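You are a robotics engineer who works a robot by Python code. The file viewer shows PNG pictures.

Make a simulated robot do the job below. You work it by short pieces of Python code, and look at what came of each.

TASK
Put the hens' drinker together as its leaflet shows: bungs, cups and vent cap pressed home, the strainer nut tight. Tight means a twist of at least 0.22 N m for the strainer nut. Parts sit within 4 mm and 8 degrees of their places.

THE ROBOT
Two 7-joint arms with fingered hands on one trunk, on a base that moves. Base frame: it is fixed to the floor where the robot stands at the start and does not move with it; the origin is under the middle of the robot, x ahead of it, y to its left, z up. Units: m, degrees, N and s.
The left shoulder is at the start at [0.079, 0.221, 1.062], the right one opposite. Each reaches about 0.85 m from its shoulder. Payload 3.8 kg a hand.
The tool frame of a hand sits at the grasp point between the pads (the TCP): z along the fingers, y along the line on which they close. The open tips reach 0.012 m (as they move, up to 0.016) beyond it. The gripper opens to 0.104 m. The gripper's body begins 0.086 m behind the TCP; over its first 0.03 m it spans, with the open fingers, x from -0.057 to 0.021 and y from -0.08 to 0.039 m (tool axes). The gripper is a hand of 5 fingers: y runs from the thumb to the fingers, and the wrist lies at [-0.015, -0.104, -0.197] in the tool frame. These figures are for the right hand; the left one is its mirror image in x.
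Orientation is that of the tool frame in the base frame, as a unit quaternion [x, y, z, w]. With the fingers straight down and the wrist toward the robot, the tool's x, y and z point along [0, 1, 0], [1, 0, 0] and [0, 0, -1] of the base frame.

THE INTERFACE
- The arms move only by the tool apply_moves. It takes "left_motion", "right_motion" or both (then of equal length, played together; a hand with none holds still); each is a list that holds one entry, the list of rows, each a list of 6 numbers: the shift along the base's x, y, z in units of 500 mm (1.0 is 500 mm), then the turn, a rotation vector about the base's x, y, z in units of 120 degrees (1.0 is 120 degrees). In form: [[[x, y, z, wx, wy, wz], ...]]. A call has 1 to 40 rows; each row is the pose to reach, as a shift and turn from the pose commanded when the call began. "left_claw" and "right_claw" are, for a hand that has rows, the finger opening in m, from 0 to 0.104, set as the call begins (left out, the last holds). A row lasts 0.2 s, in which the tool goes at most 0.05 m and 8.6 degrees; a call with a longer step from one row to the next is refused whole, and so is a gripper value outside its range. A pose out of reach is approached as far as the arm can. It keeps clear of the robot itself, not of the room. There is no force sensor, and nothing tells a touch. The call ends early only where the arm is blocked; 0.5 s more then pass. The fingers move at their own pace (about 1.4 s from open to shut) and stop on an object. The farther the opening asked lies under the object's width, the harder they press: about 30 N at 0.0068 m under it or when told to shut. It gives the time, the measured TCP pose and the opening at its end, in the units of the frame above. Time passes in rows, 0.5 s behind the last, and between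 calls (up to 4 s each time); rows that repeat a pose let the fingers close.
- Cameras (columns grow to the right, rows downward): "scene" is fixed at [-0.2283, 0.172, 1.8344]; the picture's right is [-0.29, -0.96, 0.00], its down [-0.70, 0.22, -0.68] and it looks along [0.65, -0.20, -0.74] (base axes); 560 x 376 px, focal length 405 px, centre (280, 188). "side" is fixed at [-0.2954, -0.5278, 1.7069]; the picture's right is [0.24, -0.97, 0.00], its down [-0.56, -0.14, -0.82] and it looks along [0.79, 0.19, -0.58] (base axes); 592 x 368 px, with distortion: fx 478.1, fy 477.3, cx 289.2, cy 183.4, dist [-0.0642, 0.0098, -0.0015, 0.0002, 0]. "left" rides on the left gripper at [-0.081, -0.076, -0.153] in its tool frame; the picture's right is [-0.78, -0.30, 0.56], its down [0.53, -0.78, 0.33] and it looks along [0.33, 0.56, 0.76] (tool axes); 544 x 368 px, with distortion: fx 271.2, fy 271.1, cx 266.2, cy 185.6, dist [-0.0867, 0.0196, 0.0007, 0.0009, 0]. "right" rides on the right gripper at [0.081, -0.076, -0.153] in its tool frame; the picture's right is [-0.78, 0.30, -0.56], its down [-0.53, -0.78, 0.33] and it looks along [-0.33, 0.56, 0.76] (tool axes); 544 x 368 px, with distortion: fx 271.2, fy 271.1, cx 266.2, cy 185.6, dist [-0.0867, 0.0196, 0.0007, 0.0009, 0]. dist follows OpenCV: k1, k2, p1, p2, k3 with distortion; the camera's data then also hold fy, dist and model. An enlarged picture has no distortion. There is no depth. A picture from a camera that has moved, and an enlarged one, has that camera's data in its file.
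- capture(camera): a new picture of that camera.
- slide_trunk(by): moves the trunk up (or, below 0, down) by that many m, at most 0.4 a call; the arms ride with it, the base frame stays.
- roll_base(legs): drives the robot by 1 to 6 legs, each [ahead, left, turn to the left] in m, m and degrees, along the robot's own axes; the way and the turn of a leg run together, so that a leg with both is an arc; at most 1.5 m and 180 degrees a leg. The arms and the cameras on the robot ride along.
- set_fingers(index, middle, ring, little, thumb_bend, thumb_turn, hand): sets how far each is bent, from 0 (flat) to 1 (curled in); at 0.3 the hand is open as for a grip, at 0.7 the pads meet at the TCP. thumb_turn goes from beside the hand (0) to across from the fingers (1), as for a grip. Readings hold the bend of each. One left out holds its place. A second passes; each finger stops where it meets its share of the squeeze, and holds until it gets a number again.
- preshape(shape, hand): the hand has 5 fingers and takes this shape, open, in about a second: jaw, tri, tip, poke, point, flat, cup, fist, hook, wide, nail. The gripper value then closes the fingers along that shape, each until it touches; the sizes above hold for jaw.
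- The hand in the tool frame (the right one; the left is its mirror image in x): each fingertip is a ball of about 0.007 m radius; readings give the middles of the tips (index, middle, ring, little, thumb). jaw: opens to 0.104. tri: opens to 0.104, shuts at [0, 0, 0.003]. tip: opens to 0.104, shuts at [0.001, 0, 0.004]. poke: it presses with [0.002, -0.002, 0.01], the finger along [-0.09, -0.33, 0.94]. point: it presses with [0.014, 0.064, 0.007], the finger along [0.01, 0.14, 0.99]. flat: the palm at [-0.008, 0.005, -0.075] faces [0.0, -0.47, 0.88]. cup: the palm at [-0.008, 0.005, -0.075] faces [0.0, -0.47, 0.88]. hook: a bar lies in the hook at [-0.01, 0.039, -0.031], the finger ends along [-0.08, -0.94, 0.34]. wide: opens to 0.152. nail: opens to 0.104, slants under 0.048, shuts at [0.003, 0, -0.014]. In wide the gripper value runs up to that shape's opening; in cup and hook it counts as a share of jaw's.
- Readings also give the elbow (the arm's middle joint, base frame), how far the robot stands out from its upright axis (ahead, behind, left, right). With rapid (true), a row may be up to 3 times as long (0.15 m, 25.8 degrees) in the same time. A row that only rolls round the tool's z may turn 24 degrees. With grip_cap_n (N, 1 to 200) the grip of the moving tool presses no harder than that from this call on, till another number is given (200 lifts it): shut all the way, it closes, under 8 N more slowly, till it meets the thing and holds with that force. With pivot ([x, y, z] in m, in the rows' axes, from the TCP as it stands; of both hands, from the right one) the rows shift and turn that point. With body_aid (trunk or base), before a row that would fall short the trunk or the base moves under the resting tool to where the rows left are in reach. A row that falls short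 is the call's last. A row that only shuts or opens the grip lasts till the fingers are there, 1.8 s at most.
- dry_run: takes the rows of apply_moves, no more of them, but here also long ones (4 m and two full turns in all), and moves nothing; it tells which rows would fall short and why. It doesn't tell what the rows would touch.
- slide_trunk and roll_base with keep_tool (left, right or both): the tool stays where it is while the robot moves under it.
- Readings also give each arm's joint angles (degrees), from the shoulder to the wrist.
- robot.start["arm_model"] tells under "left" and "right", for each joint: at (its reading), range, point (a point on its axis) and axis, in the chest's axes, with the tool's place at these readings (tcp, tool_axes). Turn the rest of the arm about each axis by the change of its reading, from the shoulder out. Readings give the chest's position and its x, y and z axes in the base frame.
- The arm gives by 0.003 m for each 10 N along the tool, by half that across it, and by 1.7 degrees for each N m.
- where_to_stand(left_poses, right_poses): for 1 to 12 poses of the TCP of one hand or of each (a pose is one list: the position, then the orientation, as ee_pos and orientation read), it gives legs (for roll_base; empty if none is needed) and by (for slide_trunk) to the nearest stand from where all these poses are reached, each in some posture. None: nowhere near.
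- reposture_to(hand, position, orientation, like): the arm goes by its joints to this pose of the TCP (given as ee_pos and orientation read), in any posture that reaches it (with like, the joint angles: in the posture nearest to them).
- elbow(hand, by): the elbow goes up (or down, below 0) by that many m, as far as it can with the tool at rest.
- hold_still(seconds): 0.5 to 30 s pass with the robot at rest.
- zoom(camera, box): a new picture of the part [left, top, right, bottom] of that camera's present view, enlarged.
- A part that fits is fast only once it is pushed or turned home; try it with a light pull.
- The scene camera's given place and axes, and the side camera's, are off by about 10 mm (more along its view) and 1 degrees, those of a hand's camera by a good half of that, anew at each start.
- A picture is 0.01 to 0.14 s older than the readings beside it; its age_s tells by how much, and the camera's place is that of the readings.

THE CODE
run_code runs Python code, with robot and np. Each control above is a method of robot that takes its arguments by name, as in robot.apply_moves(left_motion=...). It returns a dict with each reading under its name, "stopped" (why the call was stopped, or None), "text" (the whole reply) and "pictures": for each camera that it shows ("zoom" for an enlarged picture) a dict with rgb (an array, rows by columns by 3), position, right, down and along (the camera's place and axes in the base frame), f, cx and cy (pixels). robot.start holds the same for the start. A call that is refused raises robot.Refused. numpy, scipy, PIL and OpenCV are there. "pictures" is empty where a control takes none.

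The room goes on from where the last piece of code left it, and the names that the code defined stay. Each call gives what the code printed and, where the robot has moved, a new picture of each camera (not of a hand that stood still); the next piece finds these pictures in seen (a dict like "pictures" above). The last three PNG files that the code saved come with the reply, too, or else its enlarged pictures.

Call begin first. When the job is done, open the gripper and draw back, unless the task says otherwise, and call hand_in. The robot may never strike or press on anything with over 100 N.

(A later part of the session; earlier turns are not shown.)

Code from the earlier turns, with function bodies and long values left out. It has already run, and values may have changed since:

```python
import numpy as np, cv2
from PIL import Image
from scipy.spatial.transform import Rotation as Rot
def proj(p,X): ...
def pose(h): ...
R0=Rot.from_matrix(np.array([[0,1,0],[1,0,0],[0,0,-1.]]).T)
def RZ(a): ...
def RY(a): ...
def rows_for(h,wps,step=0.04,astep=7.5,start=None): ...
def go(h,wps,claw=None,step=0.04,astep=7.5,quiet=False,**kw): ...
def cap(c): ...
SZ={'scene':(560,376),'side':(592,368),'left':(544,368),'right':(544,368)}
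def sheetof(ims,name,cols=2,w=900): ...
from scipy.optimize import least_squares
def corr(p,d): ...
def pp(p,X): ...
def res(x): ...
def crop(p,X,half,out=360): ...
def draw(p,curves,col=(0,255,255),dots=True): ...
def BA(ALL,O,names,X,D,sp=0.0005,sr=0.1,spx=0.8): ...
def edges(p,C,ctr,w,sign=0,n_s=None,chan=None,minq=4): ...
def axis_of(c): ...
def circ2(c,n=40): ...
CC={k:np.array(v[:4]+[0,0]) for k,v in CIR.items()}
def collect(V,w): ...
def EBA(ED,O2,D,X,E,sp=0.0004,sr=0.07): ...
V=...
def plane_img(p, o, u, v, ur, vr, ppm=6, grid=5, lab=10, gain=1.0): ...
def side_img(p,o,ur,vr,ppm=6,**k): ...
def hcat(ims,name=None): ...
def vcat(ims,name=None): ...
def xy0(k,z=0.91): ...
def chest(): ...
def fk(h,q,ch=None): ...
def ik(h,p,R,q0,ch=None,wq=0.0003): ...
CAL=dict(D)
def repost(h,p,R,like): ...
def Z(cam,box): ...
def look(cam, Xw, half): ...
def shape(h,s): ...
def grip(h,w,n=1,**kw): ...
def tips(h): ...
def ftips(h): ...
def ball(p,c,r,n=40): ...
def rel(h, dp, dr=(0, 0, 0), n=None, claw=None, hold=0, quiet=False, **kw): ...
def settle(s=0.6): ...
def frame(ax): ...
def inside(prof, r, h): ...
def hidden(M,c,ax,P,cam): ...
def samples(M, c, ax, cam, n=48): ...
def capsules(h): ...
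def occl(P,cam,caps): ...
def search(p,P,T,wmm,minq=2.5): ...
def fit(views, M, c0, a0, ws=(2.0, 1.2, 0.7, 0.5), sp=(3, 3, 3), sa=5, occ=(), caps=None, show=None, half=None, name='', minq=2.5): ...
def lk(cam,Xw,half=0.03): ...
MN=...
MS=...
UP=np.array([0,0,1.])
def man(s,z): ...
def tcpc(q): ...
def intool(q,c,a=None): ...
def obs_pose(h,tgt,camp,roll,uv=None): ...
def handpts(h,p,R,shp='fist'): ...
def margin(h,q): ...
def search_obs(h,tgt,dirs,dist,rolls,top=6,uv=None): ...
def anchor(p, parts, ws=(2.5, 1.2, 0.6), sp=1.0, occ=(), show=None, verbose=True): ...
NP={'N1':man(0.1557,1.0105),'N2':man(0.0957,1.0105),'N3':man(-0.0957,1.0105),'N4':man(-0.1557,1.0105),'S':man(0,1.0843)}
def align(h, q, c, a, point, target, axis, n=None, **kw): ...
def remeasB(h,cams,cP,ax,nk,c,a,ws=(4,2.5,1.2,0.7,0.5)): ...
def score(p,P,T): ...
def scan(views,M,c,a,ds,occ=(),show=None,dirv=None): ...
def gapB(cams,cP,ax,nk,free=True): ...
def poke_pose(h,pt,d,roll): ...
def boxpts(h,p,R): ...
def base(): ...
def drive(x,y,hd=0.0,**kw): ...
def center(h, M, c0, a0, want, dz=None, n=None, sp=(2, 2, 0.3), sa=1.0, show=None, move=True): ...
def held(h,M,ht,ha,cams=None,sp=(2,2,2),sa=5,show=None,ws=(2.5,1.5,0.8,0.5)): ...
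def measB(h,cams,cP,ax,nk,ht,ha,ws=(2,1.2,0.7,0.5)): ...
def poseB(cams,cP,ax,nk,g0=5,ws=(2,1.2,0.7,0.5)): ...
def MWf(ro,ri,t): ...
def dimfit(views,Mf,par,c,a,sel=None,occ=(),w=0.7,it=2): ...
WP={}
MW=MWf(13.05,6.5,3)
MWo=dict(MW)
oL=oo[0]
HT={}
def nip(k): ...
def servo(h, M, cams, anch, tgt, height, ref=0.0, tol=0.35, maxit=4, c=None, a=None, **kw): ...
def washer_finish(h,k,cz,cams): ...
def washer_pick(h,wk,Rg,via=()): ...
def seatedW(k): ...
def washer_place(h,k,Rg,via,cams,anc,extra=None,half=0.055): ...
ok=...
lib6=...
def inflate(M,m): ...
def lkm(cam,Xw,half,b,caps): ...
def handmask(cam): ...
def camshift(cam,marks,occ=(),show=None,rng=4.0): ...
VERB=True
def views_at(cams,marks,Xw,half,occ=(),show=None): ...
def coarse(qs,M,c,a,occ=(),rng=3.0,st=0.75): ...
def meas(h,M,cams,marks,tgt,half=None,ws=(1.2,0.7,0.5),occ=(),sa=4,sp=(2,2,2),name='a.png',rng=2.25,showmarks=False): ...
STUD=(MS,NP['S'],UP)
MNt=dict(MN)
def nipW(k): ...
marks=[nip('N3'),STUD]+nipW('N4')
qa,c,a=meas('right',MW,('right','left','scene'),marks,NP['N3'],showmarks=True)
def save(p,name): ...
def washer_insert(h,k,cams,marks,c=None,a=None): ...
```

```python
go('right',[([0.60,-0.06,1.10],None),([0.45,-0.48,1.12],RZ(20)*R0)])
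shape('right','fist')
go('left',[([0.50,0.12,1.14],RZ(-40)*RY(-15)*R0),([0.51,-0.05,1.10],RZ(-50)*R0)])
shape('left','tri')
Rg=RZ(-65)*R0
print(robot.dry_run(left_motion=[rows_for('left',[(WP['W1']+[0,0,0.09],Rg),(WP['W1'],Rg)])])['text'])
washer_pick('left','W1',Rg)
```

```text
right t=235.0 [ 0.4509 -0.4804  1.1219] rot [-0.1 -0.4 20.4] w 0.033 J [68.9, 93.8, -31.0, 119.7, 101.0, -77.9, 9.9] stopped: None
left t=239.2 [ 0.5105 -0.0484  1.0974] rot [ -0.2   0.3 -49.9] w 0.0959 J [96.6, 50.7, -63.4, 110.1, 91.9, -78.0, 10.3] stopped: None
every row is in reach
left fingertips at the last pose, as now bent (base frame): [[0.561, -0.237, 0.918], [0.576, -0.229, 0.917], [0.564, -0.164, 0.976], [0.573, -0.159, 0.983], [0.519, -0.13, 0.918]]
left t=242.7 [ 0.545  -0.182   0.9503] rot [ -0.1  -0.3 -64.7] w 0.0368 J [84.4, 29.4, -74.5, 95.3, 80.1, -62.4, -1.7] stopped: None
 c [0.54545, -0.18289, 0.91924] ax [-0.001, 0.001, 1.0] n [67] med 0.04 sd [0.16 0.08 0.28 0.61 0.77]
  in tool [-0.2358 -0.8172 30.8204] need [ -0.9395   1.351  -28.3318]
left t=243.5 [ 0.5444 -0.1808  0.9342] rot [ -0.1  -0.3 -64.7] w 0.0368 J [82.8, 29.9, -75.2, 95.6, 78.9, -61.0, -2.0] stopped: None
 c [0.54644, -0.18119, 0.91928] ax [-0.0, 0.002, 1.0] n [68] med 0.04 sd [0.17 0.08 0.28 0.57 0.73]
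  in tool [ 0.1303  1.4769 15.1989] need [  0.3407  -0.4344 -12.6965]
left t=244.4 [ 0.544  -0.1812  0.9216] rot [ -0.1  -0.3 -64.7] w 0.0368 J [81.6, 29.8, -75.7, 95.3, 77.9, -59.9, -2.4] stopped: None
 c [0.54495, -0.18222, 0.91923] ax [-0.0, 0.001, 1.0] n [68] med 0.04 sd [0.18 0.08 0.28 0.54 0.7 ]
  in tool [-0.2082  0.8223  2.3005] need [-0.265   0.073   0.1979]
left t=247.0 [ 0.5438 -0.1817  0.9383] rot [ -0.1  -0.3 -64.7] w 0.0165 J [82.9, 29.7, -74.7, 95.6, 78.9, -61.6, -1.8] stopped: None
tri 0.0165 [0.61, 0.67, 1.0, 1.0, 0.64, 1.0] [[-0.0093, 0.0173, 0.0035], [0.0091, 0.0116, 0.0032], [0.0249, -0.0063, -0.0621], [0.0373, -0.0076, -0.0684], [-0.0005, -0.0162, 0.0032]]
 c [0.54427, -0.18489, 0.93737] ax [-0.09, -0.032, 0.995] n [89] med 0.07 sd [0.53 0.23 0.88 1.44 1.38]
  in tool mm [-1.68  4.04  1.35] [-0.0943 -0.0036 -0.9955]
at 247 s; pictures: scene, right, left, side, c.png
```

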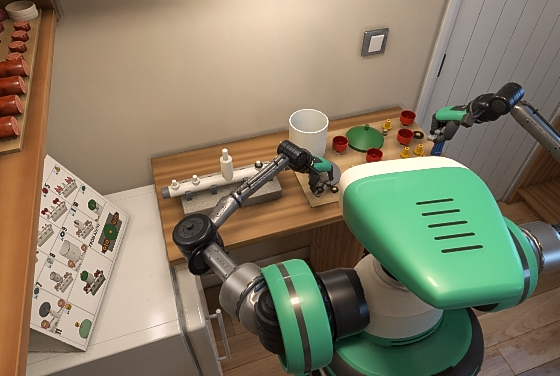

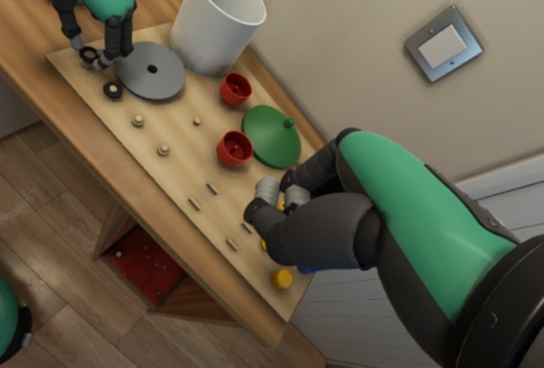

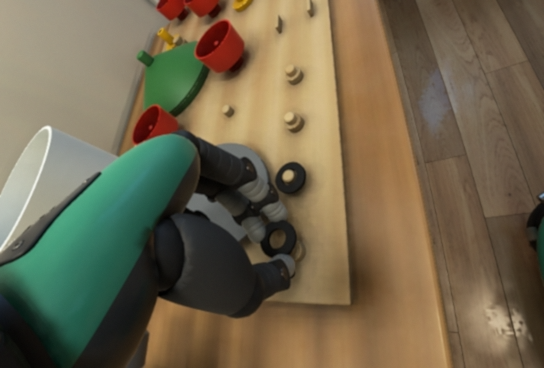

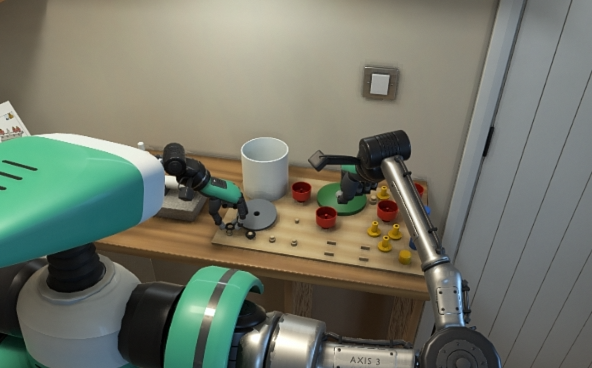

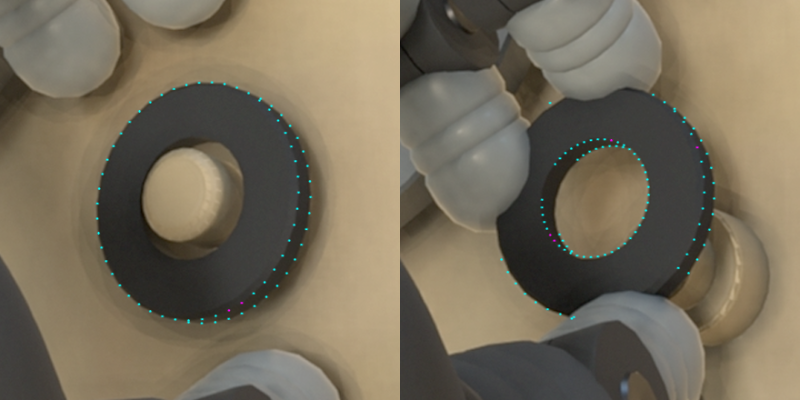

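```python
sh=[]
for i in range(2):
    settle(2.0); tips('left'); HT['left']=held('left',MW,*HT['left'],show=sh,sp=(1.5,1.5,1.5))
sheetof(sh,'a.png',2,500)
```

```text
tri 0.0158 [0.61, 0.67, 0.99, 1.0, 0.65, 1.0] [[-0.0093, 0.0173, 0.0035], [0.0091, 0.0116, 0.0032], [0.0254, -0.0058, -0.0616], [0.0361, -0.0068, -0.0672], [-0.0005, -0.0162, 0.0032]]
 c [0.54433, -0.18459, 0.93684] ax [-0.114, -0.016, 0.993] n [93] med 0.06 sd [0.52 0.22 0.84 1.29 1.39]
  in tool mm [-1.54  3.81  1.52] [-0.1096 -0.0288 -0.9936]
tri 0.0158 [0.61, 0.67, 0.99, 1.0, 0.65, 1.0] [[-0.0093, 0.0173, 0.0035], [0.0091, 0.0116, 0.0032], [0.0254, -0.0058, -0.0616], [0.0361, -0.0068, -0.0672], [-0.0005, -0.0162, 0.0032]]
 c [0.54439, -0.18462, 0.9367] ax [-0.114, -0.013, 0.993] n [91] med 0.06 sd [0.51 0.22 0.83 1.41 1.44]
  in tool mm [-1.49  3.87  1.66] [-0.1088 -0.0317 -0.9936]
at 251 s; pictures: scene, side, a.png
```

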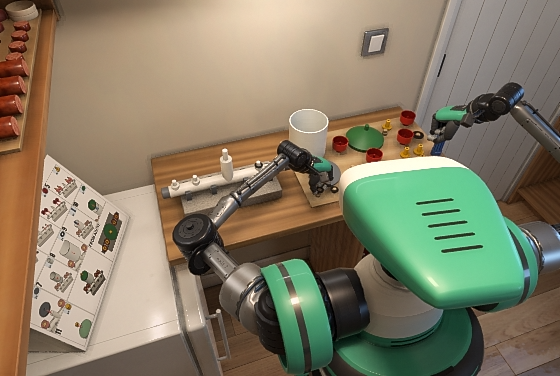

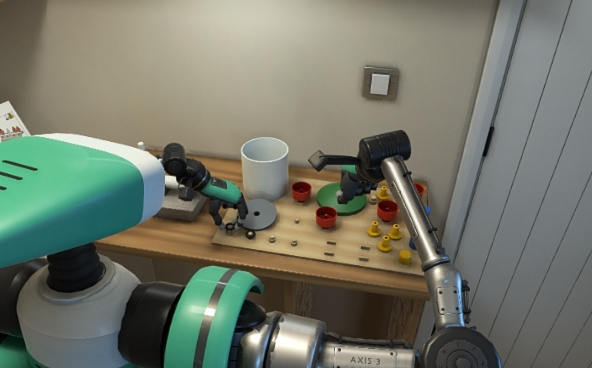

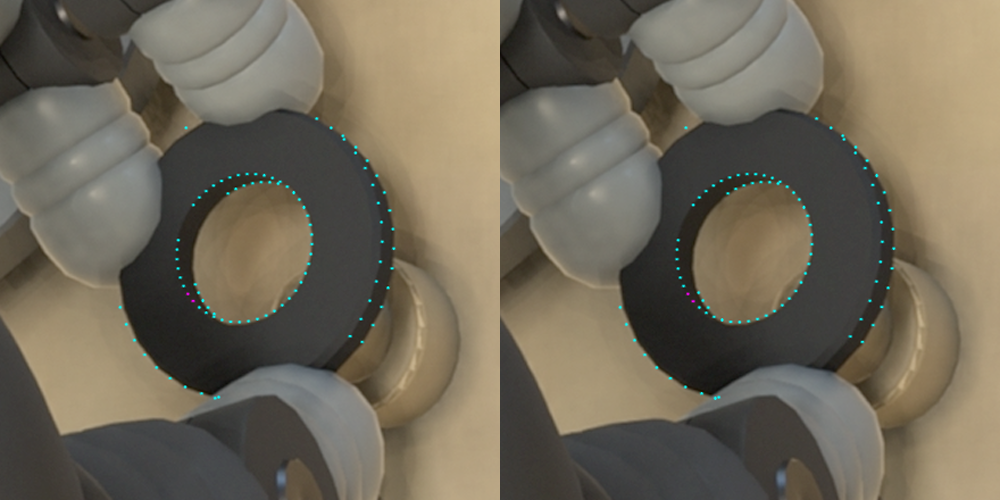

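```python
def level(h,Rg,axis=UP):
    a=Rg.apply(HT[h][1]); return Rot.align_vectors([axis],[a])[0]*Rg
Rg=level('left',RZ(-20)*R0); pT=NP['N1']+[0,0,0.008]-Rg.apply(HT['left'][0])
go('left',[([0.53,-0.17,1.03],None),([0.53,0.0,1.07],RZ(-35)*R0),([0.55,0.22,1.07],Rg),(pT+[0,0,0.025],Rg,0.03),(pT,Rg,0.008)])
oo=search_obs('right',NP['N1']+[0,-0.03,0],[(-30,15)],0.38,[-55]); oR=oo[0]
r=go('right',[([0.46,-0.2,1.13],RZ(30)*RY(-20)*R0),(oR[4]+[-0.02,-0.04,0.05],oR[5]),(oR[4],oR[5],0.02)])
marks=[nip('N1'),nip('N2'),STUD]
qa,c,a=meas('left',MW,('left','right','scene'),marks,NP['N1'],showmarks=True,rng=3)
```

```text
left t=256.3 [0.6285 0.2378 1.0216] rot [ -5.7   2.9 -20.2] w 0.0157 J [87.9, 63.8, -63.9, 75.3, 93.0, -71.8, -9.3] stopped: None
0 m28 az-30 el15 roll-55 [0.4984 0.0346 1.0684] [ 89.  12. -82. 116.  12. -74.  54.] zmin 1.037 near 0.201 elbow [ 0.37 -0.4   1.11] turn 49
right t=260.1 [0.4946 0.0347 1.067 ] rot [ -7.1 -43.4  43. ] w 0.0001 J [87.0, 11.8, -81.2, 116.4, 11.0, -74.5, 52.9] stopped: None
 shift left [ 1.15 -1.58  0.07] n [13, 138, 107] med 0.13
 shift right [ 1.22  0.51 -1.01] n [114, 120, 21] med 0.12
 shift scene [ 0.25 -0.19  0.16] n [48, 136, 176] med 0.16
 c [0.6312, 0.23365, 1.02081] ax [0.019, 0.01, 1.0] n [88, 80, 80] med 0.14 sd [0.09 0.07 0.09 0.49 0.61]
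 in tool [-2.18  3.25  0.63] part-target mm [-0.18 -0.01 10.31] tilt [1.1 0.6]
at 260 s; pictures: scene, right, left, side, a.png
```

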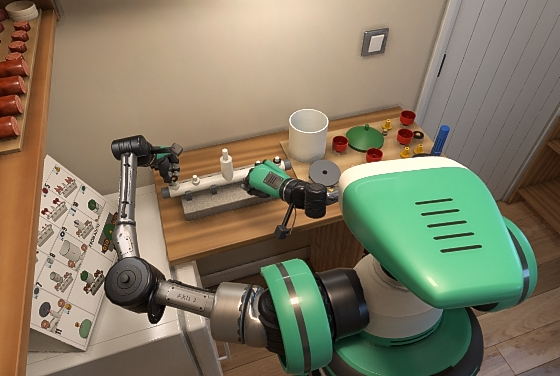

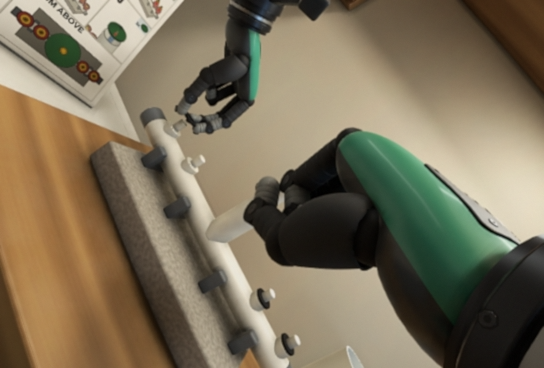

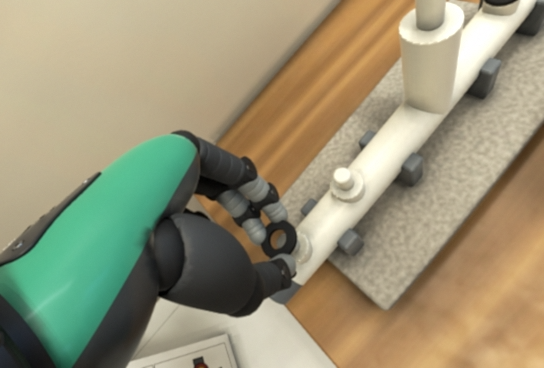

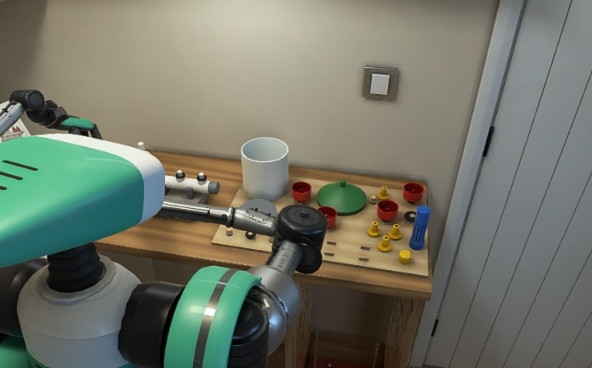

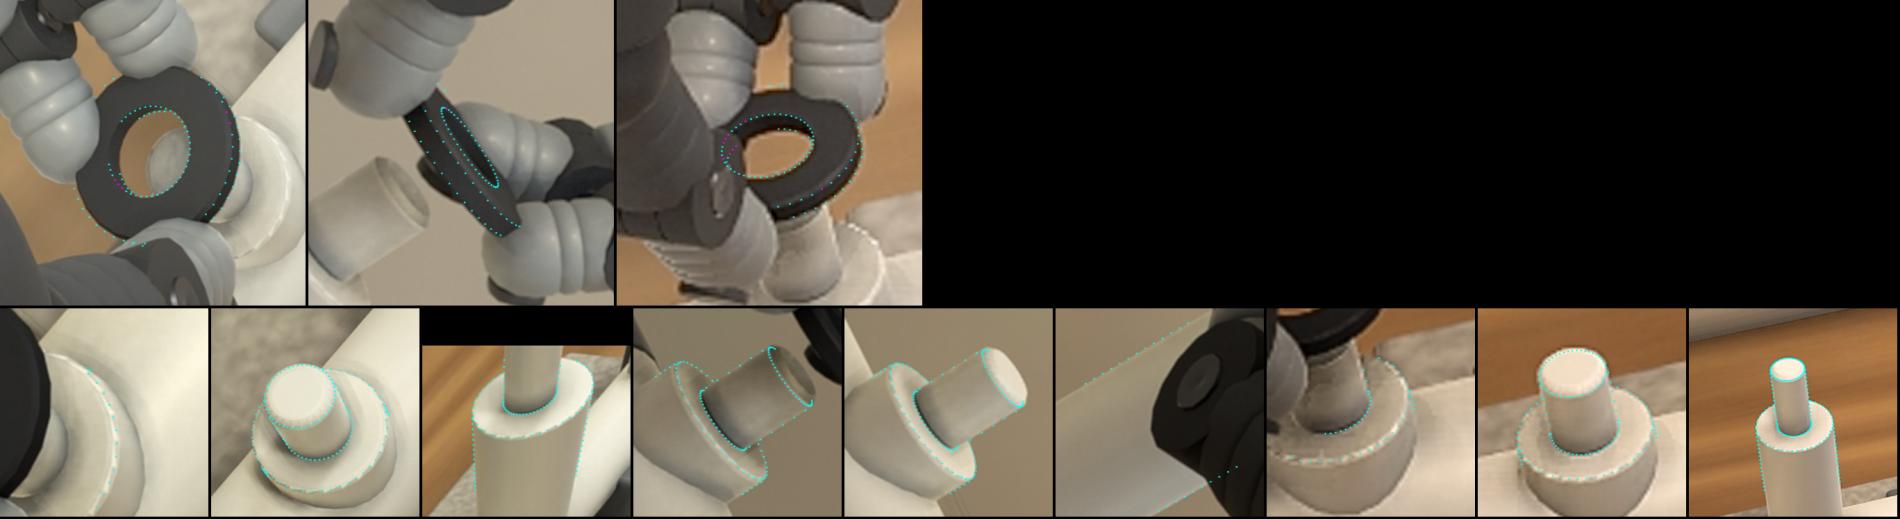

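```python
VERB=False
ok=washer_insert('left','N1',('left','right','scene'),marks,c,a); print(ok)
if ok:
    go('right',[(oR[4]+[-0.02,-0.06,0.06],oR[5]),([0.46,-0.25,1.13],RZ(30)*RY(-20)*R0),([0.45,-0.50,1.12],RZ(20)*R0)])
    Rg=RZ(-85)*R0
    via=[([0.55,0.21,1.08],None),([0.52,0.0,1.08],RZ(-50)*R0)]
    print(robot.dry_run(left_motion=[rows_for('left',via+[(WP['W2']+[0,0,0.09],Rg),(WP['W2'],Rg)])])['text'])
```

```text
c [0.63154, 0.23294, 1.01343] ax [0.023, 0.003, 1.0] n [86, 74, 77] med 0.15 sd [0.1  0.08 0.1  0.55 0.67]
 in tool [-1.99  3.45  1.18] part-target mm [ 0.16 -0.72  2.93] tilt [1.3 0.1]
 c [0.63094, 0.23414, 1.01398] ax [0.028, -0.005, 1.0] n [84, 74, 80] med 0.15 sd [0.09 0.08 0.1  0.55 0.64]
 in tool [-2.14  3.13  0.59] part-target mm [-0.44  0.49  3.48] tilt [ 1.6 -0.3]
 c [0.63104, 0.23337, 1.01358] ax [0.021, 0.017, 1.0] n [91, 78, 79] med 0.20 sd [0.1  0.07 0.15 0.51 0.85]
 in tool [-2.16  3.15  0.55] part-target mm [-0.34 -0.29  3.08] tilt [1.2 1. ]
  servo error [-0.34 -0.29 -0.12]
left t=263.4 [0.6297 0.2386 1.0054] rot [ -5.7   2.9 -20.2] w 0.0168 J [85.9, 64.1, -64.0, 75.7, 93.0, -69.8, -9.7] stopped: None
 c [0.63185, 0.23408, 1.00508] ax [0.052, 0.034, 0.998] n [76, 64, 59] med 0.14 sd [0.1  0.08 0.13 0.79 0.6 ]
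 in tool [-1.71  3.22  1.08] part-target mm [ 0.48  0.42 -5.42] tilt [3. 2.]
left t=264.3 [0.6308 0.2376 1.0025] rot [ -5.7   2.4 -20.2] w 0.018 J [85.2, 64.2, -63.9, 75.9, 92.9, -68.9, -9.8] stopped: None
left t=267.1 [0.6286 0.2374 1.0387] rot [ -5.8   2.9 -20.2] w 0.0363 J [89.0, 62.8, -62.1, 74.1, 92.2, -74.4, -9.2] stopped: None
seated c [0.63115, 0.23399, 0.99774] ax [-0.017, -0.01, 1.0] n [70, 64] med 0.13 sd [0.11 0.1  0.09 0.46 0.46]
  seat error mm [-0.23  0.33  0.74]
True
right t=270.8 [ 0.4504 -0.5012  1.1185] rot [-0.2  0.2 20. ] w 0.0001 J [73.0, 96.3, -37.3, 118.0, 102.4, -76.6, 6.2] stopped: None
every row is in reach
left fingertips at the last pose, as now bent (base frame): [[0.539, -0.262, 0.914], [0.556, -0.26, 0.914], [0.57, -0.227, 0.974], [0.582, -0.225, 0.98], [0.544, -0.21, 0.915]]
at 271 s; pictures: scene, right, left, side, a.png, b.png
```

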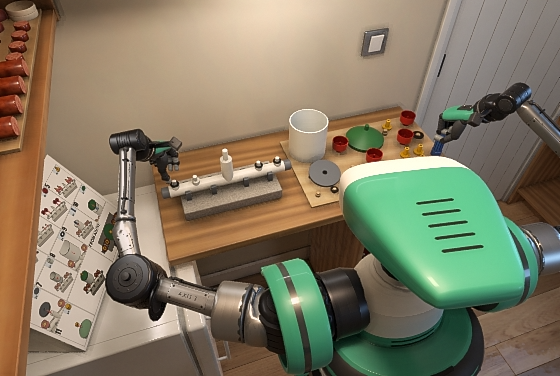

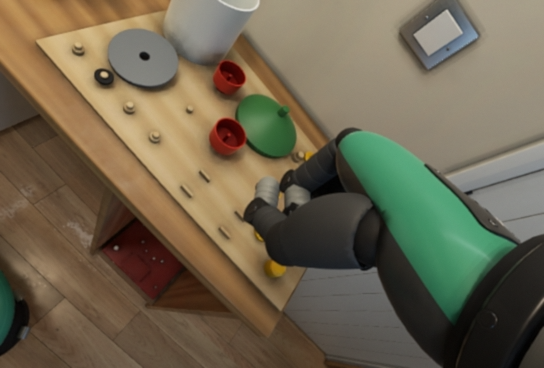

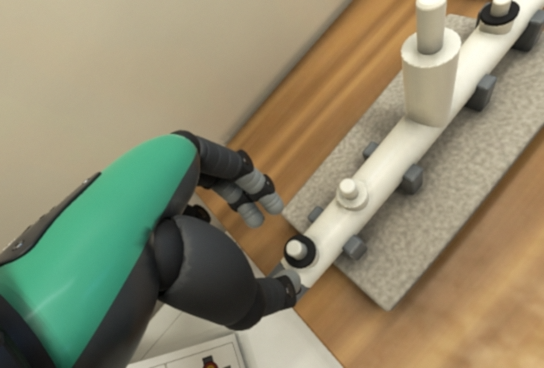

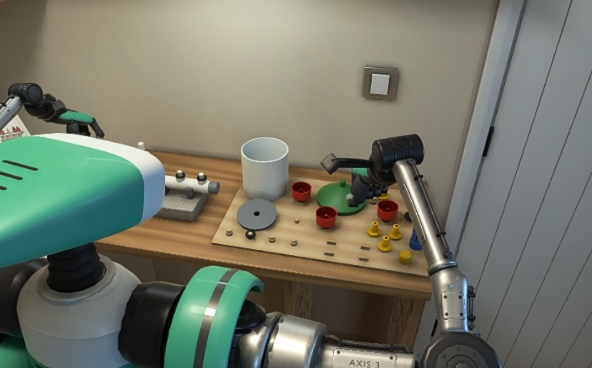

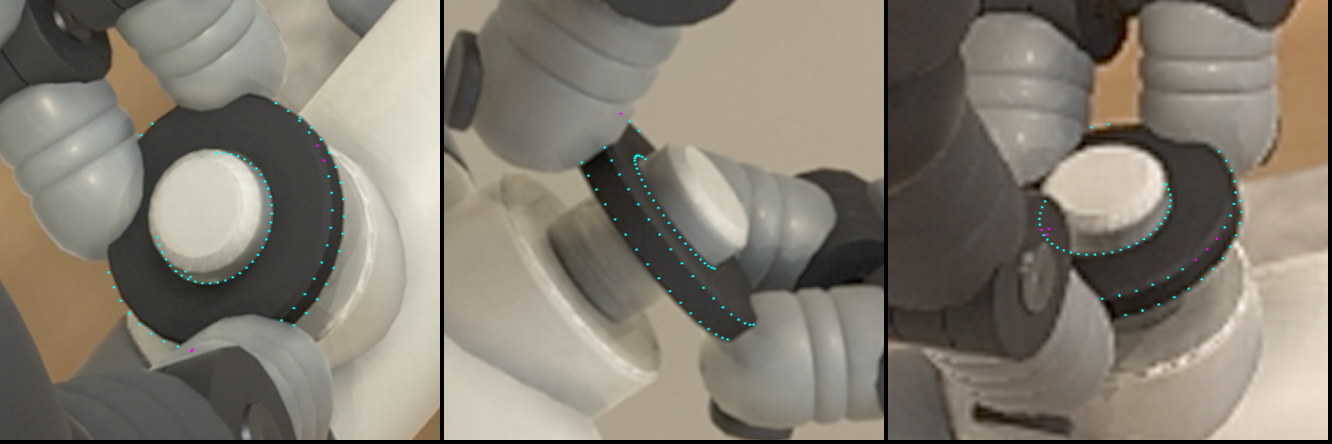

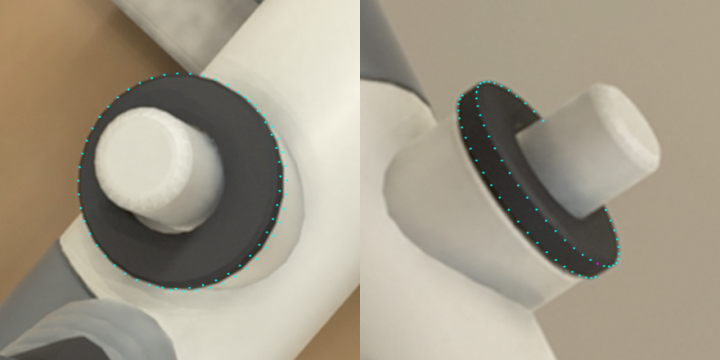

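```python
def washer_pick(h,wk,Rg,via=(),want=None):
    go(h,list(via)+[(WP[wk]+[0,0,0.09],Rg),(WP[wk]+[0,0,0.03],Rg,0.02)],claw=0.038)
    sh=[];want=want or [0,0.001,0.0025]
    center(h,MWo,WP[wk],UP,want,dz=-0.015); center(h,MWo,WP[wk],UP,want)
    d=center(h,MWo,WP[wk],UP,want,show=sh,move=False)
    if np.abs(d).max()>0.0007: rel(h,d*0.8,n=1)
    grip(h,0.0,grip_cap_n=5); rel(h,[0,0,0.016],n=4); tips(h)
    HT[h]=held(h,MW,[0,0.0018,0.002],[0,0,-1],show=sh,sp=(1.5,1.5,1.5)); sheetof(sh,'c.png',2,400)
washer_pick('left','W2',Rg,via=via,want=[0.0008,0.0012,0.0025])
```

```text
left t=275.0 [ 0.5478 -0.2355  0.9483] rot [  0.    0.5 -84.7] w 0.0379 J [85.2, 16.5, -73.4, 78.8, 92.0, -67.1, -27.7] stopped: None
 c [0.54552, -0.23747, 0.9192] ax [0.001, 0.001, 1.0] n [68] med 0.03 sd [0.13 0.11 0.28 0.68 0.71]
  in tool [-2.3707  2.5772 28.4012] need [ -3.1738  -1.5536 -25.8908]
left t=275.8 [ 0.5426 -0.2368  0.9328] rot [  0.    0.4 -84.7] w 0.0379 J [83.7, 16.8, -74.0, 79.7, 90.8, -65.8, -27.4] stopped: None
 c [0.54534, -0.23734, 0.9192] ax [0.001, 0.001, 1.0] n [68] med 0.04 sd [0.15 0.12 0.28 0.63 0.69]
  in tool [ 2.3802  1.1096 13.598 ] need [  1.5048   0.2748 -11.1054]
left t=276.5 [ 0.5448 -0.2368  0.9203] rot [  0.    0.5 -84.7] w 0.0379 J [82.7, 16.5, -74.3, 78.8, 90.3, -65.0, -28.3] stopped: None
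 c [0.54577, -0.23749, 0.91928] ax [-0.004, 0.004, 1.0] n [67] med 0.04 sd [0.15 0.13 0.28 0.62 0.68]
  in tool [0.482  0.9531 2.1475] need [-0.3361  0.2152  0.3566]
left t=279.0 [ 0.5431 -0.2369  0.938 ] rot [  0.    0.5 -84.7] w 0.0189 J [84.6, 16.8, -74.4, 79.5, 91.7, -65.8, -27.4] stopped: None
tri 0.0189 [0.64, 0.64, 1.0, 1.0, 0.62, 1.0] [[-0.0085, 0.0164, 0.0044], [0.0092, 0.015, 0.004], [0.0249, -0.0061, -0.0622], [0.036, -0.0064, -0.0677], [-0.0004, -0.0194, 0.0028]]
 c [0.54531, -0.23781, 0.93624] ax [0.0, 0.019, 1.0] n [109] med 0.07 sd [0.44 0.36 0.87 0.98 1.04]
  in tool mm [0.89 1.84 1.25] [-0.0033 -0.0232 -0.9997]
at 279 s; pictures: scene, left, side, c.png
```

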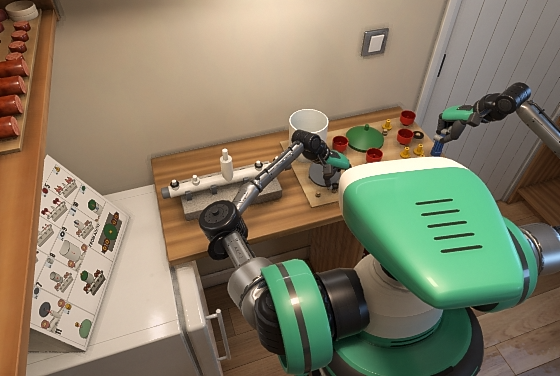

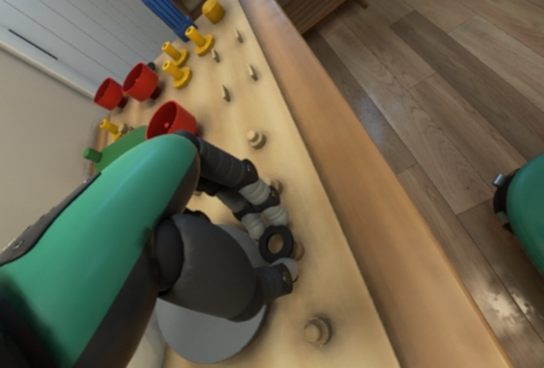

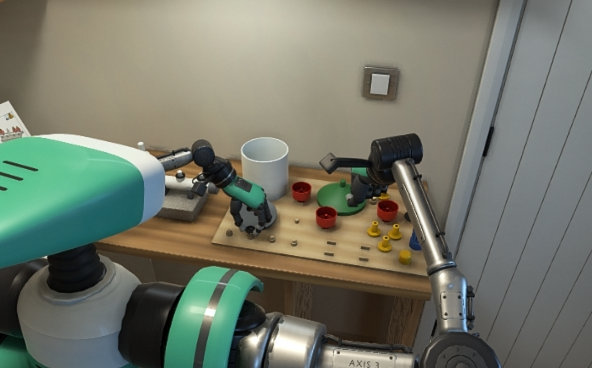

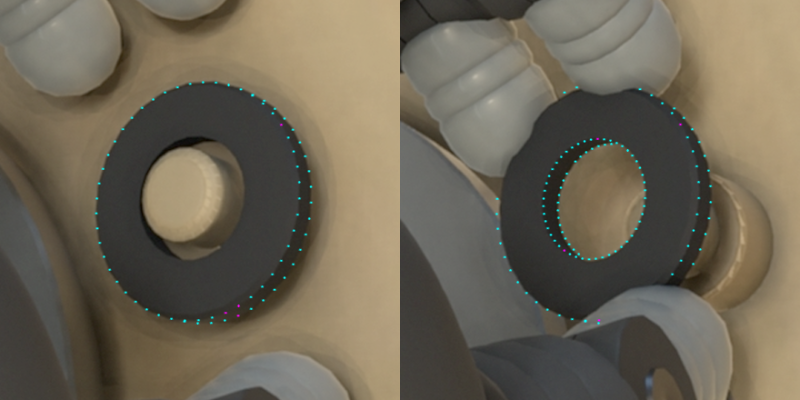

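```python
Rg=level('left',RZ(-15)*R0); pT=NP['N2']+[0,0,0.008]-Rg.apply(HT['left'][0])
go('left',[([0.53,-0.22,1.03],None),([0.53,0.0,1.07],RZ(-35)*R0),([0.55,0.18,1.07],Rg),(pT+[0,0,0.025],Rg,0.03),(pT,Rg,0.008)])
oo=search_obs('right',NP['N2'],[(-27,15)],0.38,[-55]); oR=oo[0]
r=go('right',[([0.46,-0.25,1.13],RZ(30)*RY(-20)*R0),(oR[4]+[-0.02,-0.04,0.05],oR[5]),(oR[4],oR[5],0.02)])
marks=[nip('N2'),STUD]+nipW('N1')
qa,c,a=meas('left',MW,('left','right','scene'),marks,NP['N2'],rng=3)
ok=washer_insert('left','N2',('left','right','scene'),marks,c,a); print(ok)
```

```text
left t=283.9 [0.6322 0.1736 1.0192] rot [ -0.1   1.1 -15.1] w 0.0185 J [89.4, 62.3, -67.5, 89.0, 79.5, -69.4, 10.4] stopped: None
0 m24 az-27 el15 roll-55 [0.4918 0.0119 1.0684] [ 88.  14. -82. 120.  11. -79.  55.] zmin 1.037 near 0.201 elbow [ 0.37 -0.41  1.1 ] turn 48
right t=287.6 [0.4956 0.0127 1.0663] rot [ -8.4 -42.8  40.4] w 0.0001 J [87.5, 14.3, -81.2, 119.5, 11.1, -77.8, 54.0] stopped: None
 c [0.63464, 0.17237, 1.01861] ax [0.029, -0.05, 0.998] n [105, 82, 32] med 0.12 sd [0.08 0.07 0.09 0.53 0.57]
 in tool [0.92 1.68 0.71] part-target mm [ 1.2  -1.33  8.11] tilt [ 1.7 -2.9]
 c [0.63305, 0.17328, 1.01382] ax [0.032, -0.043, 0.999] n [112, 91, 31] med 0.09 sd [0.08 0.07 0.08 0.45 0.49]
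 in tool [0.74 1.56 0.42] part-target mm [-0.39 -0.41  3.32] tilt [ 1.8 -2.5]
 c [0.63278, 0.17307, 1.01375] ax [0.032, -0.044, 0.999] n [112, 91, 32] med 0.10 sd [0.08 0.07 0.08 0.45 0.52]
 in tool [0.76 1.57 0.46] part-target mm [-0.66 -0.62  3.25] tilt [ 1.8 -2.5]
 c [0.63372, 0.17462, 1.01412] ax [0.03, -0.044, 0.999] n [110, 89, 36] med 0.10 sd [0.08 0.07 0.07 0.45 0.51]
 in tool [0.85 1.63 0.62] part-target mm [0.28 0.93 3.62] tilt [ 1.7 -2.5]
  servo error [0.28 0.93 0.42]
False
at 289 s; pictures: scene, right, left, side, a.png
```

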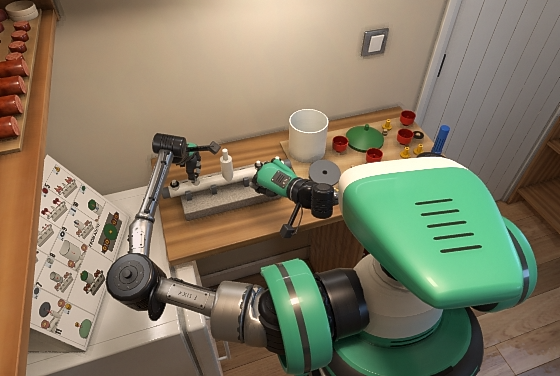

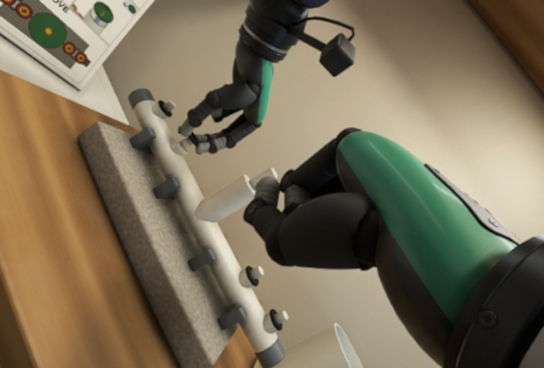

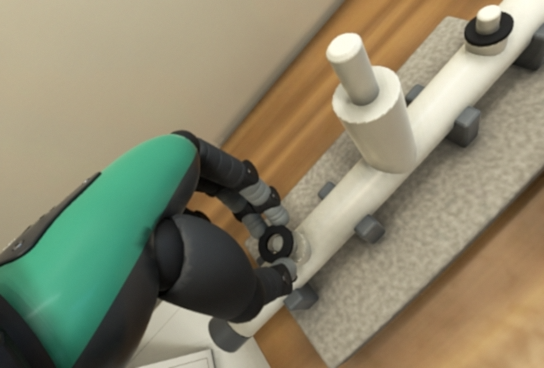

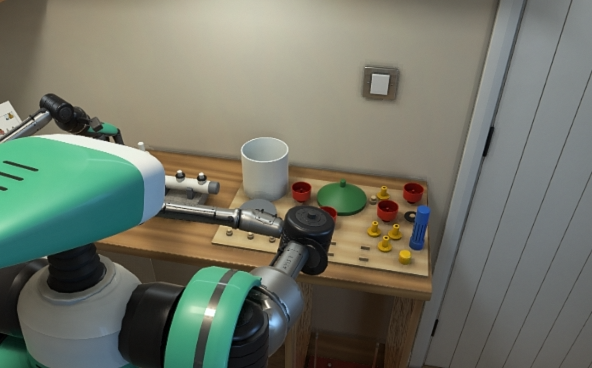

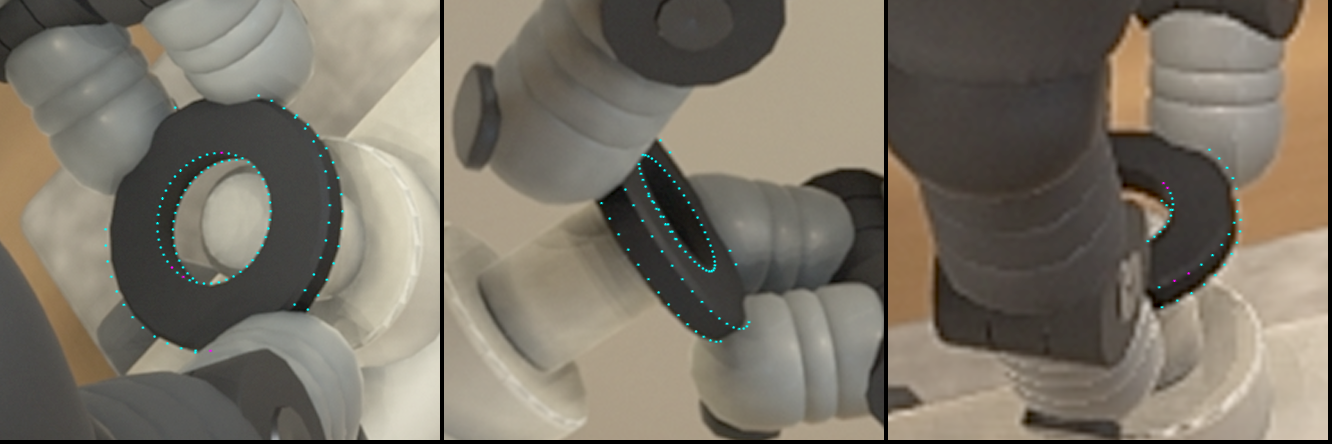

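```python
def servo(h,M,cams,anch,tgt,height,ref=0.0,tol=0.55,maxit=4,c=None,a=None,**kw):
    for it in range(maxit+1):
        if c is not None:
            e=(c+a*ref/1000-tgt)*1000-[0,0,height]
            if np.linalg.norm(e[:2])<tol and abs(e[2])<1.2: break
            if it==maxit: break
            g=np.where(abs(e)<1.2,0.6,0.9); g[2]=1 if abs(e[2])>1 else 0.5
            rel(h,-g*e/1000,n=max(1,int(np.linalg.norm(e)/3)),quiet=True)
        qa,c,a=meas(h,M,cams,anch,tgt,**kw)
    print('  servo error',np.round(e,2)); return c,a,e
cams=('left','right','scene')
c,a,e=servo('left',MW,cams,marks,NP['N2'],3.2,maxit=3)
if np.linalg.norm(e[:2])<0.8:
    rel('left',[-e[0]/2000,-e[1]/2000,-0.0085],n=5)
    qa,c,a=meas('left',MW,cams,marks,NP['N2'])
    if c[2]-NP['N2'][2]<-0.003 and np.linalg.norm(c[:2]-NP['N2'][:2])<0.001: washer_finish('left','N2',c[2],cams[:2])
```

```text
c [0.63372, 0.17465, 1.01413] ax [0.03, -0.044, 0.999] n [111, 89, 36] med 0.10 sd [0.08 0.07 0.08 0.45 0.51]
 in tool [0.87 1.65 0.66] part-target mm [0.28 0.95 3.63] tilt [ 1.7 -2.5]
 c [0.63334, 0.17438, 1.01362] ax [0.025, -0.01, 1.0] n [109, 83, 38] med 0.11 sd [0.08 0.07 0.09 0.49 0.54]
 in tool [1.15 1.07 0.45] part-target mm [-0.1   0.69  3.12] tilt [ 1.4 -0.6]
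 c [0.63311, 0.17344, 1.01315] ax [0.025, -0.007, 1.0] n [110, 84, 26] med 0.09 sd [0.08 0.07 0.08 0.46 0.51]
 in tool [1.11 1.07 0.41] part-target mm [-0.33 -0.25  2.65] tilt [ 1.4 -0.4]
  servo error [-0.33 -0.25 -0.55]
left t=291.6 [0.6326 0.1735 1.0046] rot [  0.    1.1 -15. ] w 0.0193 J [88.9, 63.1, -69.3, 89.5, 79.6, -67.1, 10.5] stopped: None
 c [0.63341, 0.17431, 1.0049] ax [0.032, -0.018, 0.999] n [78, 67, 25] med 0.14 sd [0.11 0.07 0.11 0.59 0.61]
 in tool [1.27 1.09 0.65] part-target mm [-0.03  0.61 -5.6 ] tilt [ 1.8 -1. ]
left t=292.6 [0.633  0.1733 0.999 ] rot [  0.    1.1 -15. ] w 0.0193 J [88.2, 63.1, -69.5, 89.7, 79.2, -66.4, 10.8] stopped: None
left t=295.4 [0.6327 0.1745 1.0389] rot [ -0.1   0.9 -15.1] w 0.0358 J [91.5, 61.8, -67.3, 88.0, 80.4, -71.4, 9.9] stopped: None
seated c [0.6338, 0.17312, 0.99767] ax [-0.011, -0.003, 1.0] n [62, 64] med 0.06 sd [0.09 0.08 0.1  0.48 0.44]
  seat error mm [ 0.36 -0.57  0.67]
at 295 s; pictures: scene, left, side, a.png, b.png
```

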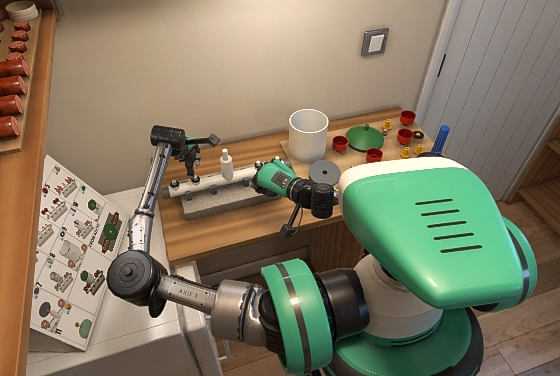

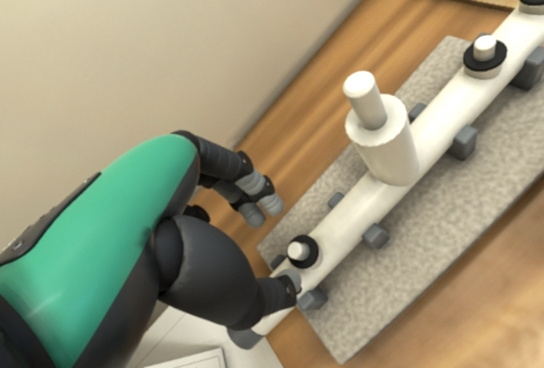

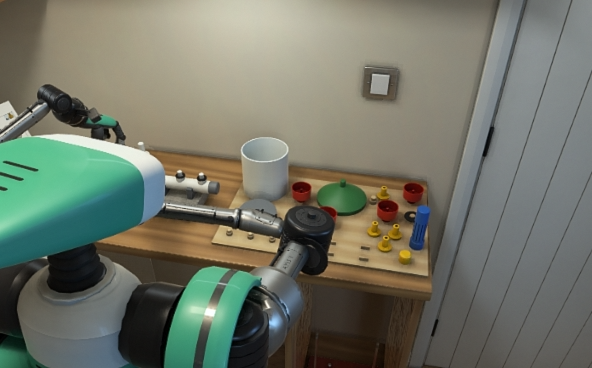

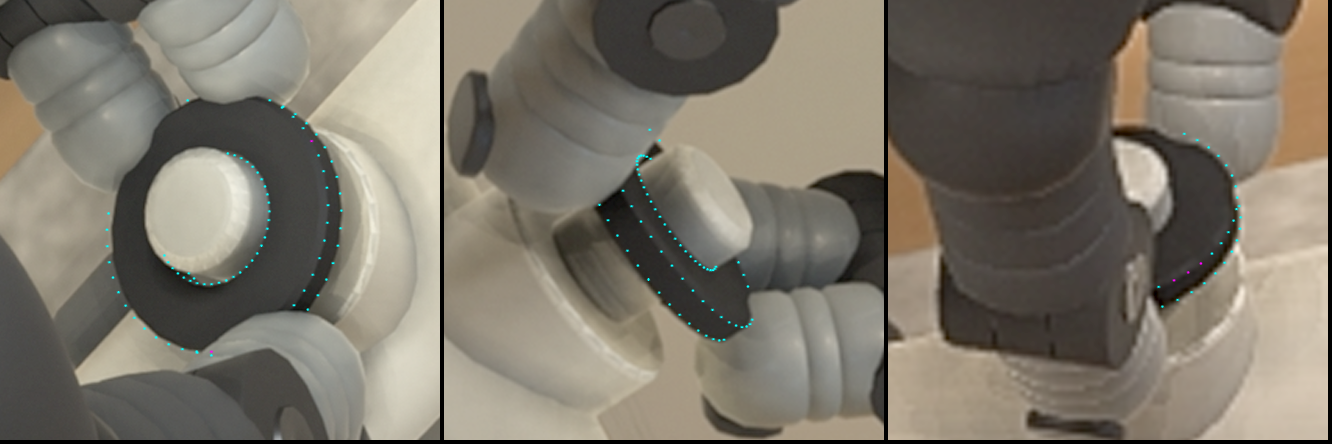

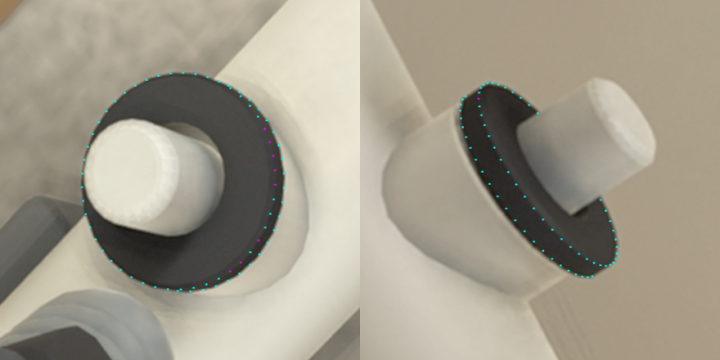

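```python
def MCf(ro=26.9,ri=24.9,rb=26.0,hb=-28.,hp=-6.): 
    return dict(prof=[(0,-44),(12,-44),(12,-32),(rb-4,-32),(rb,hb),(ro,0),(ri,0),(ri-1,-25),(3,-25),(3,hp),(0,hp)],edges=[('c',ro-0.1,-0.1),('c',ri,0),('s',rb,hb+1,ro,-1),('c',rb,hb),('s',3,-22,3,hp-1.5)],half=0.042,mid=-20)
CP={}
for k,vs in (('C1',(0,1,2,8,9,10,11,12,16,17)),('C2',(1,2,7,8,9,10,12,16,17)),('C3',(1,8,16,17)),('C4',(1,9,16,17))):
    par,c=dimfit([V[i] for i in vs],MCf,[26.9,24.9,26,-28,-6],CC[k][:3],UP,w=1.0,it=3); CP[k]=c
    if k=='C2': parC=par
sh=[];fit([V[i] for i in (1,9,16,17)],MCf(*parC),CP['C2'],UP,show=sh); sheetof(sh,'a.png',4,440)
go('left',[([0.58,0.19,1.09],None)]); shape('left','fist')
go('right',[(oR[4]+[-0.02,-0.06,0.06],oR[5]),([0.52,-0.28,1.13],RZ(10)*R0)]); shape('right','tri')
oo=search_obs('left',NP['N4']+[0,0.02,0],[(30,12)],0.36,[60]); oL=oo[0]
go('left',[(oL[4]+[-0.02,0.02,0.06],oL[5]),(oL[4],oL[5],0.03)])
```

```text
Traceback (most recent call last):
  File "code73", line 6, in <module>
    par,c=dimfit([V[i] for i in vs],MCf,[26.9,24.9,26,-28,-6],CC[k][:3],UP,w=1.0,it=3); CP[k]=c
          ~~~~~~^^^^^^^^^^^^^^^^^^^^^^^^^^^^^^^^^^^^^^^^^^^^^^^^^^^^^^^^^^^^^^^^^^^^^^
  File "code57", line 16, in dimfit
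    x=least_squares(res,np.zeros(3+len(par)),loss='cauchy',max_nfev=20).x;par=par+x[3:];c=c+x[:3]/1000
      ~~~~~~~~~~~~~^^^^^^^^^^^^^^^^^^^^^^^^^^^^^^^^^^^^^^^^^^^^^^^^^^^^
  File "code57", line 15, in res
    M=Mf(*(par+x[3:]));return np.concatenate([((pp(p,samples(M,c+x[:3]/1000,a,p['position'])[0][ok])-Q[ok])*N[ok]).sum(1)/ppm/0.15 for p,ok,Q,N,ppm in data]+[x*0.5])
                                                     ~~~~~~~~~~~~~~~~~~~~~~~~~~~~~~~~~~~~~~~~~~^^^^
IndexError: boolean index did not match indexed array along axis 0; size of axis is 182 but size of corresponding boolean axis is 184
at 295 s; pictures: none, as the robot has not moved
```

```python
src=open('lib4.py').read().replace("m=max(5,int(abs(h1-h0)/2.0)); m=min(m,16)","m=M.get('ns',10)")
open('lib4.py','w').write(src)
i0=src.index('def samples');i1=src.index('def capsules');exec(src[i0:i1])
CP={}
for k,vs in (('C1',(0,1,2,8,9,10,11,12,16,17)),('C2',(1,2,7,8,9,10,12,16,17)),('C3',(1,8,16,17)),('C4',(1,9,16,17))):
    par,c=dimfit([V[i] for i in vs],MCf,[26.9,24.9,26,-28,-6],CC[k][:3],UP,w=1.0,it=3); CP[k]=c
    if k=='C2': parC=par
sh=[];fit([V[i] for i in (1,9,16,17)],MCf(*parC),CP['C2'],UP,show=sh); sheetof(sh,'a.png',4,440)
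go('left',[([0.58,0.19,1.09],None)]); shape('left','fist')
go('right',[(oR[4]+[-0.02,-0.06,0.06],oR[5]),([0.52,-0.28,1.13],RZ(10)*R0)]); shape('right','tri')
oo=search_obs('left',NP['N4']+[0,0.02,0],[(30,12)],0.36,[60]); oL=oo[0]
go('left',[(oL[4]+[-0.02,0.02,0.06],oL[5]),(oL[4],oL[5],0.03)])
```

```text
dims [ 27.1832  24.8556  24.6005 -28.2979  -5.9989] c [ 0.7227 -0.3248  0.9538] med 0.20327525531821297
dims [ 26.2108  24.8729  24.8737 -27.9717  -5.9999] c [ 0.6308 -0.409   0.9539] med 0.21259779719904592
dims [ 25.0735  25.0145  24.9926 -27.8728  -5.9939] c [ 0.6948 -0.5567  0.9539] med 0.15196416819886913
dims [ 25.0337  24.9383  24.9554 -27.8749  -6.0026] c [ 0.7878 -0.6186  0.9544] med 0.11683408033751466
 c [0.6308, -0.40897, 0.95383] ax [0.002, -0.0, 1.0] n [159, 158, 159, 158] med 0.20 sd [0.06 0.04 0.08 0.14 0.14]
left t=296.2 [0.5772 0.1869 1.0916] rot [  0.1   0.7 -15.1] w 0.0358 J [94.5, 69.8, -62.8, 97.4, 84.6, -78.5, 11.7] stopped: None
right t=300.6 [ 0.518  -0.2796  1.1292] rot [ 0.2  0.  10. ] w 0.0001 J [89.1, 45.1, -48.8, 115.0, 67.7, -101.9, 47.8] stopped: None
0 m8 az30 el12 roll60 [0.5123 0.1066 1.0563] [ 39. 111. -42. 136. 105.   9. -35.] zmin 1.021 near 0.191 elbow [0.05 0.36 1.24] turn 58
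left t=304.6 [0.5118 0.1104 1.0574] rot [ 11.2 -48.  -43.5] w 0.0 J [83.6, 103.7, -80.8, 136.0, 75.2, -4.5, -12.6] stopped: None
at 305 s; pictures: scene, right, left, side, a.png
```

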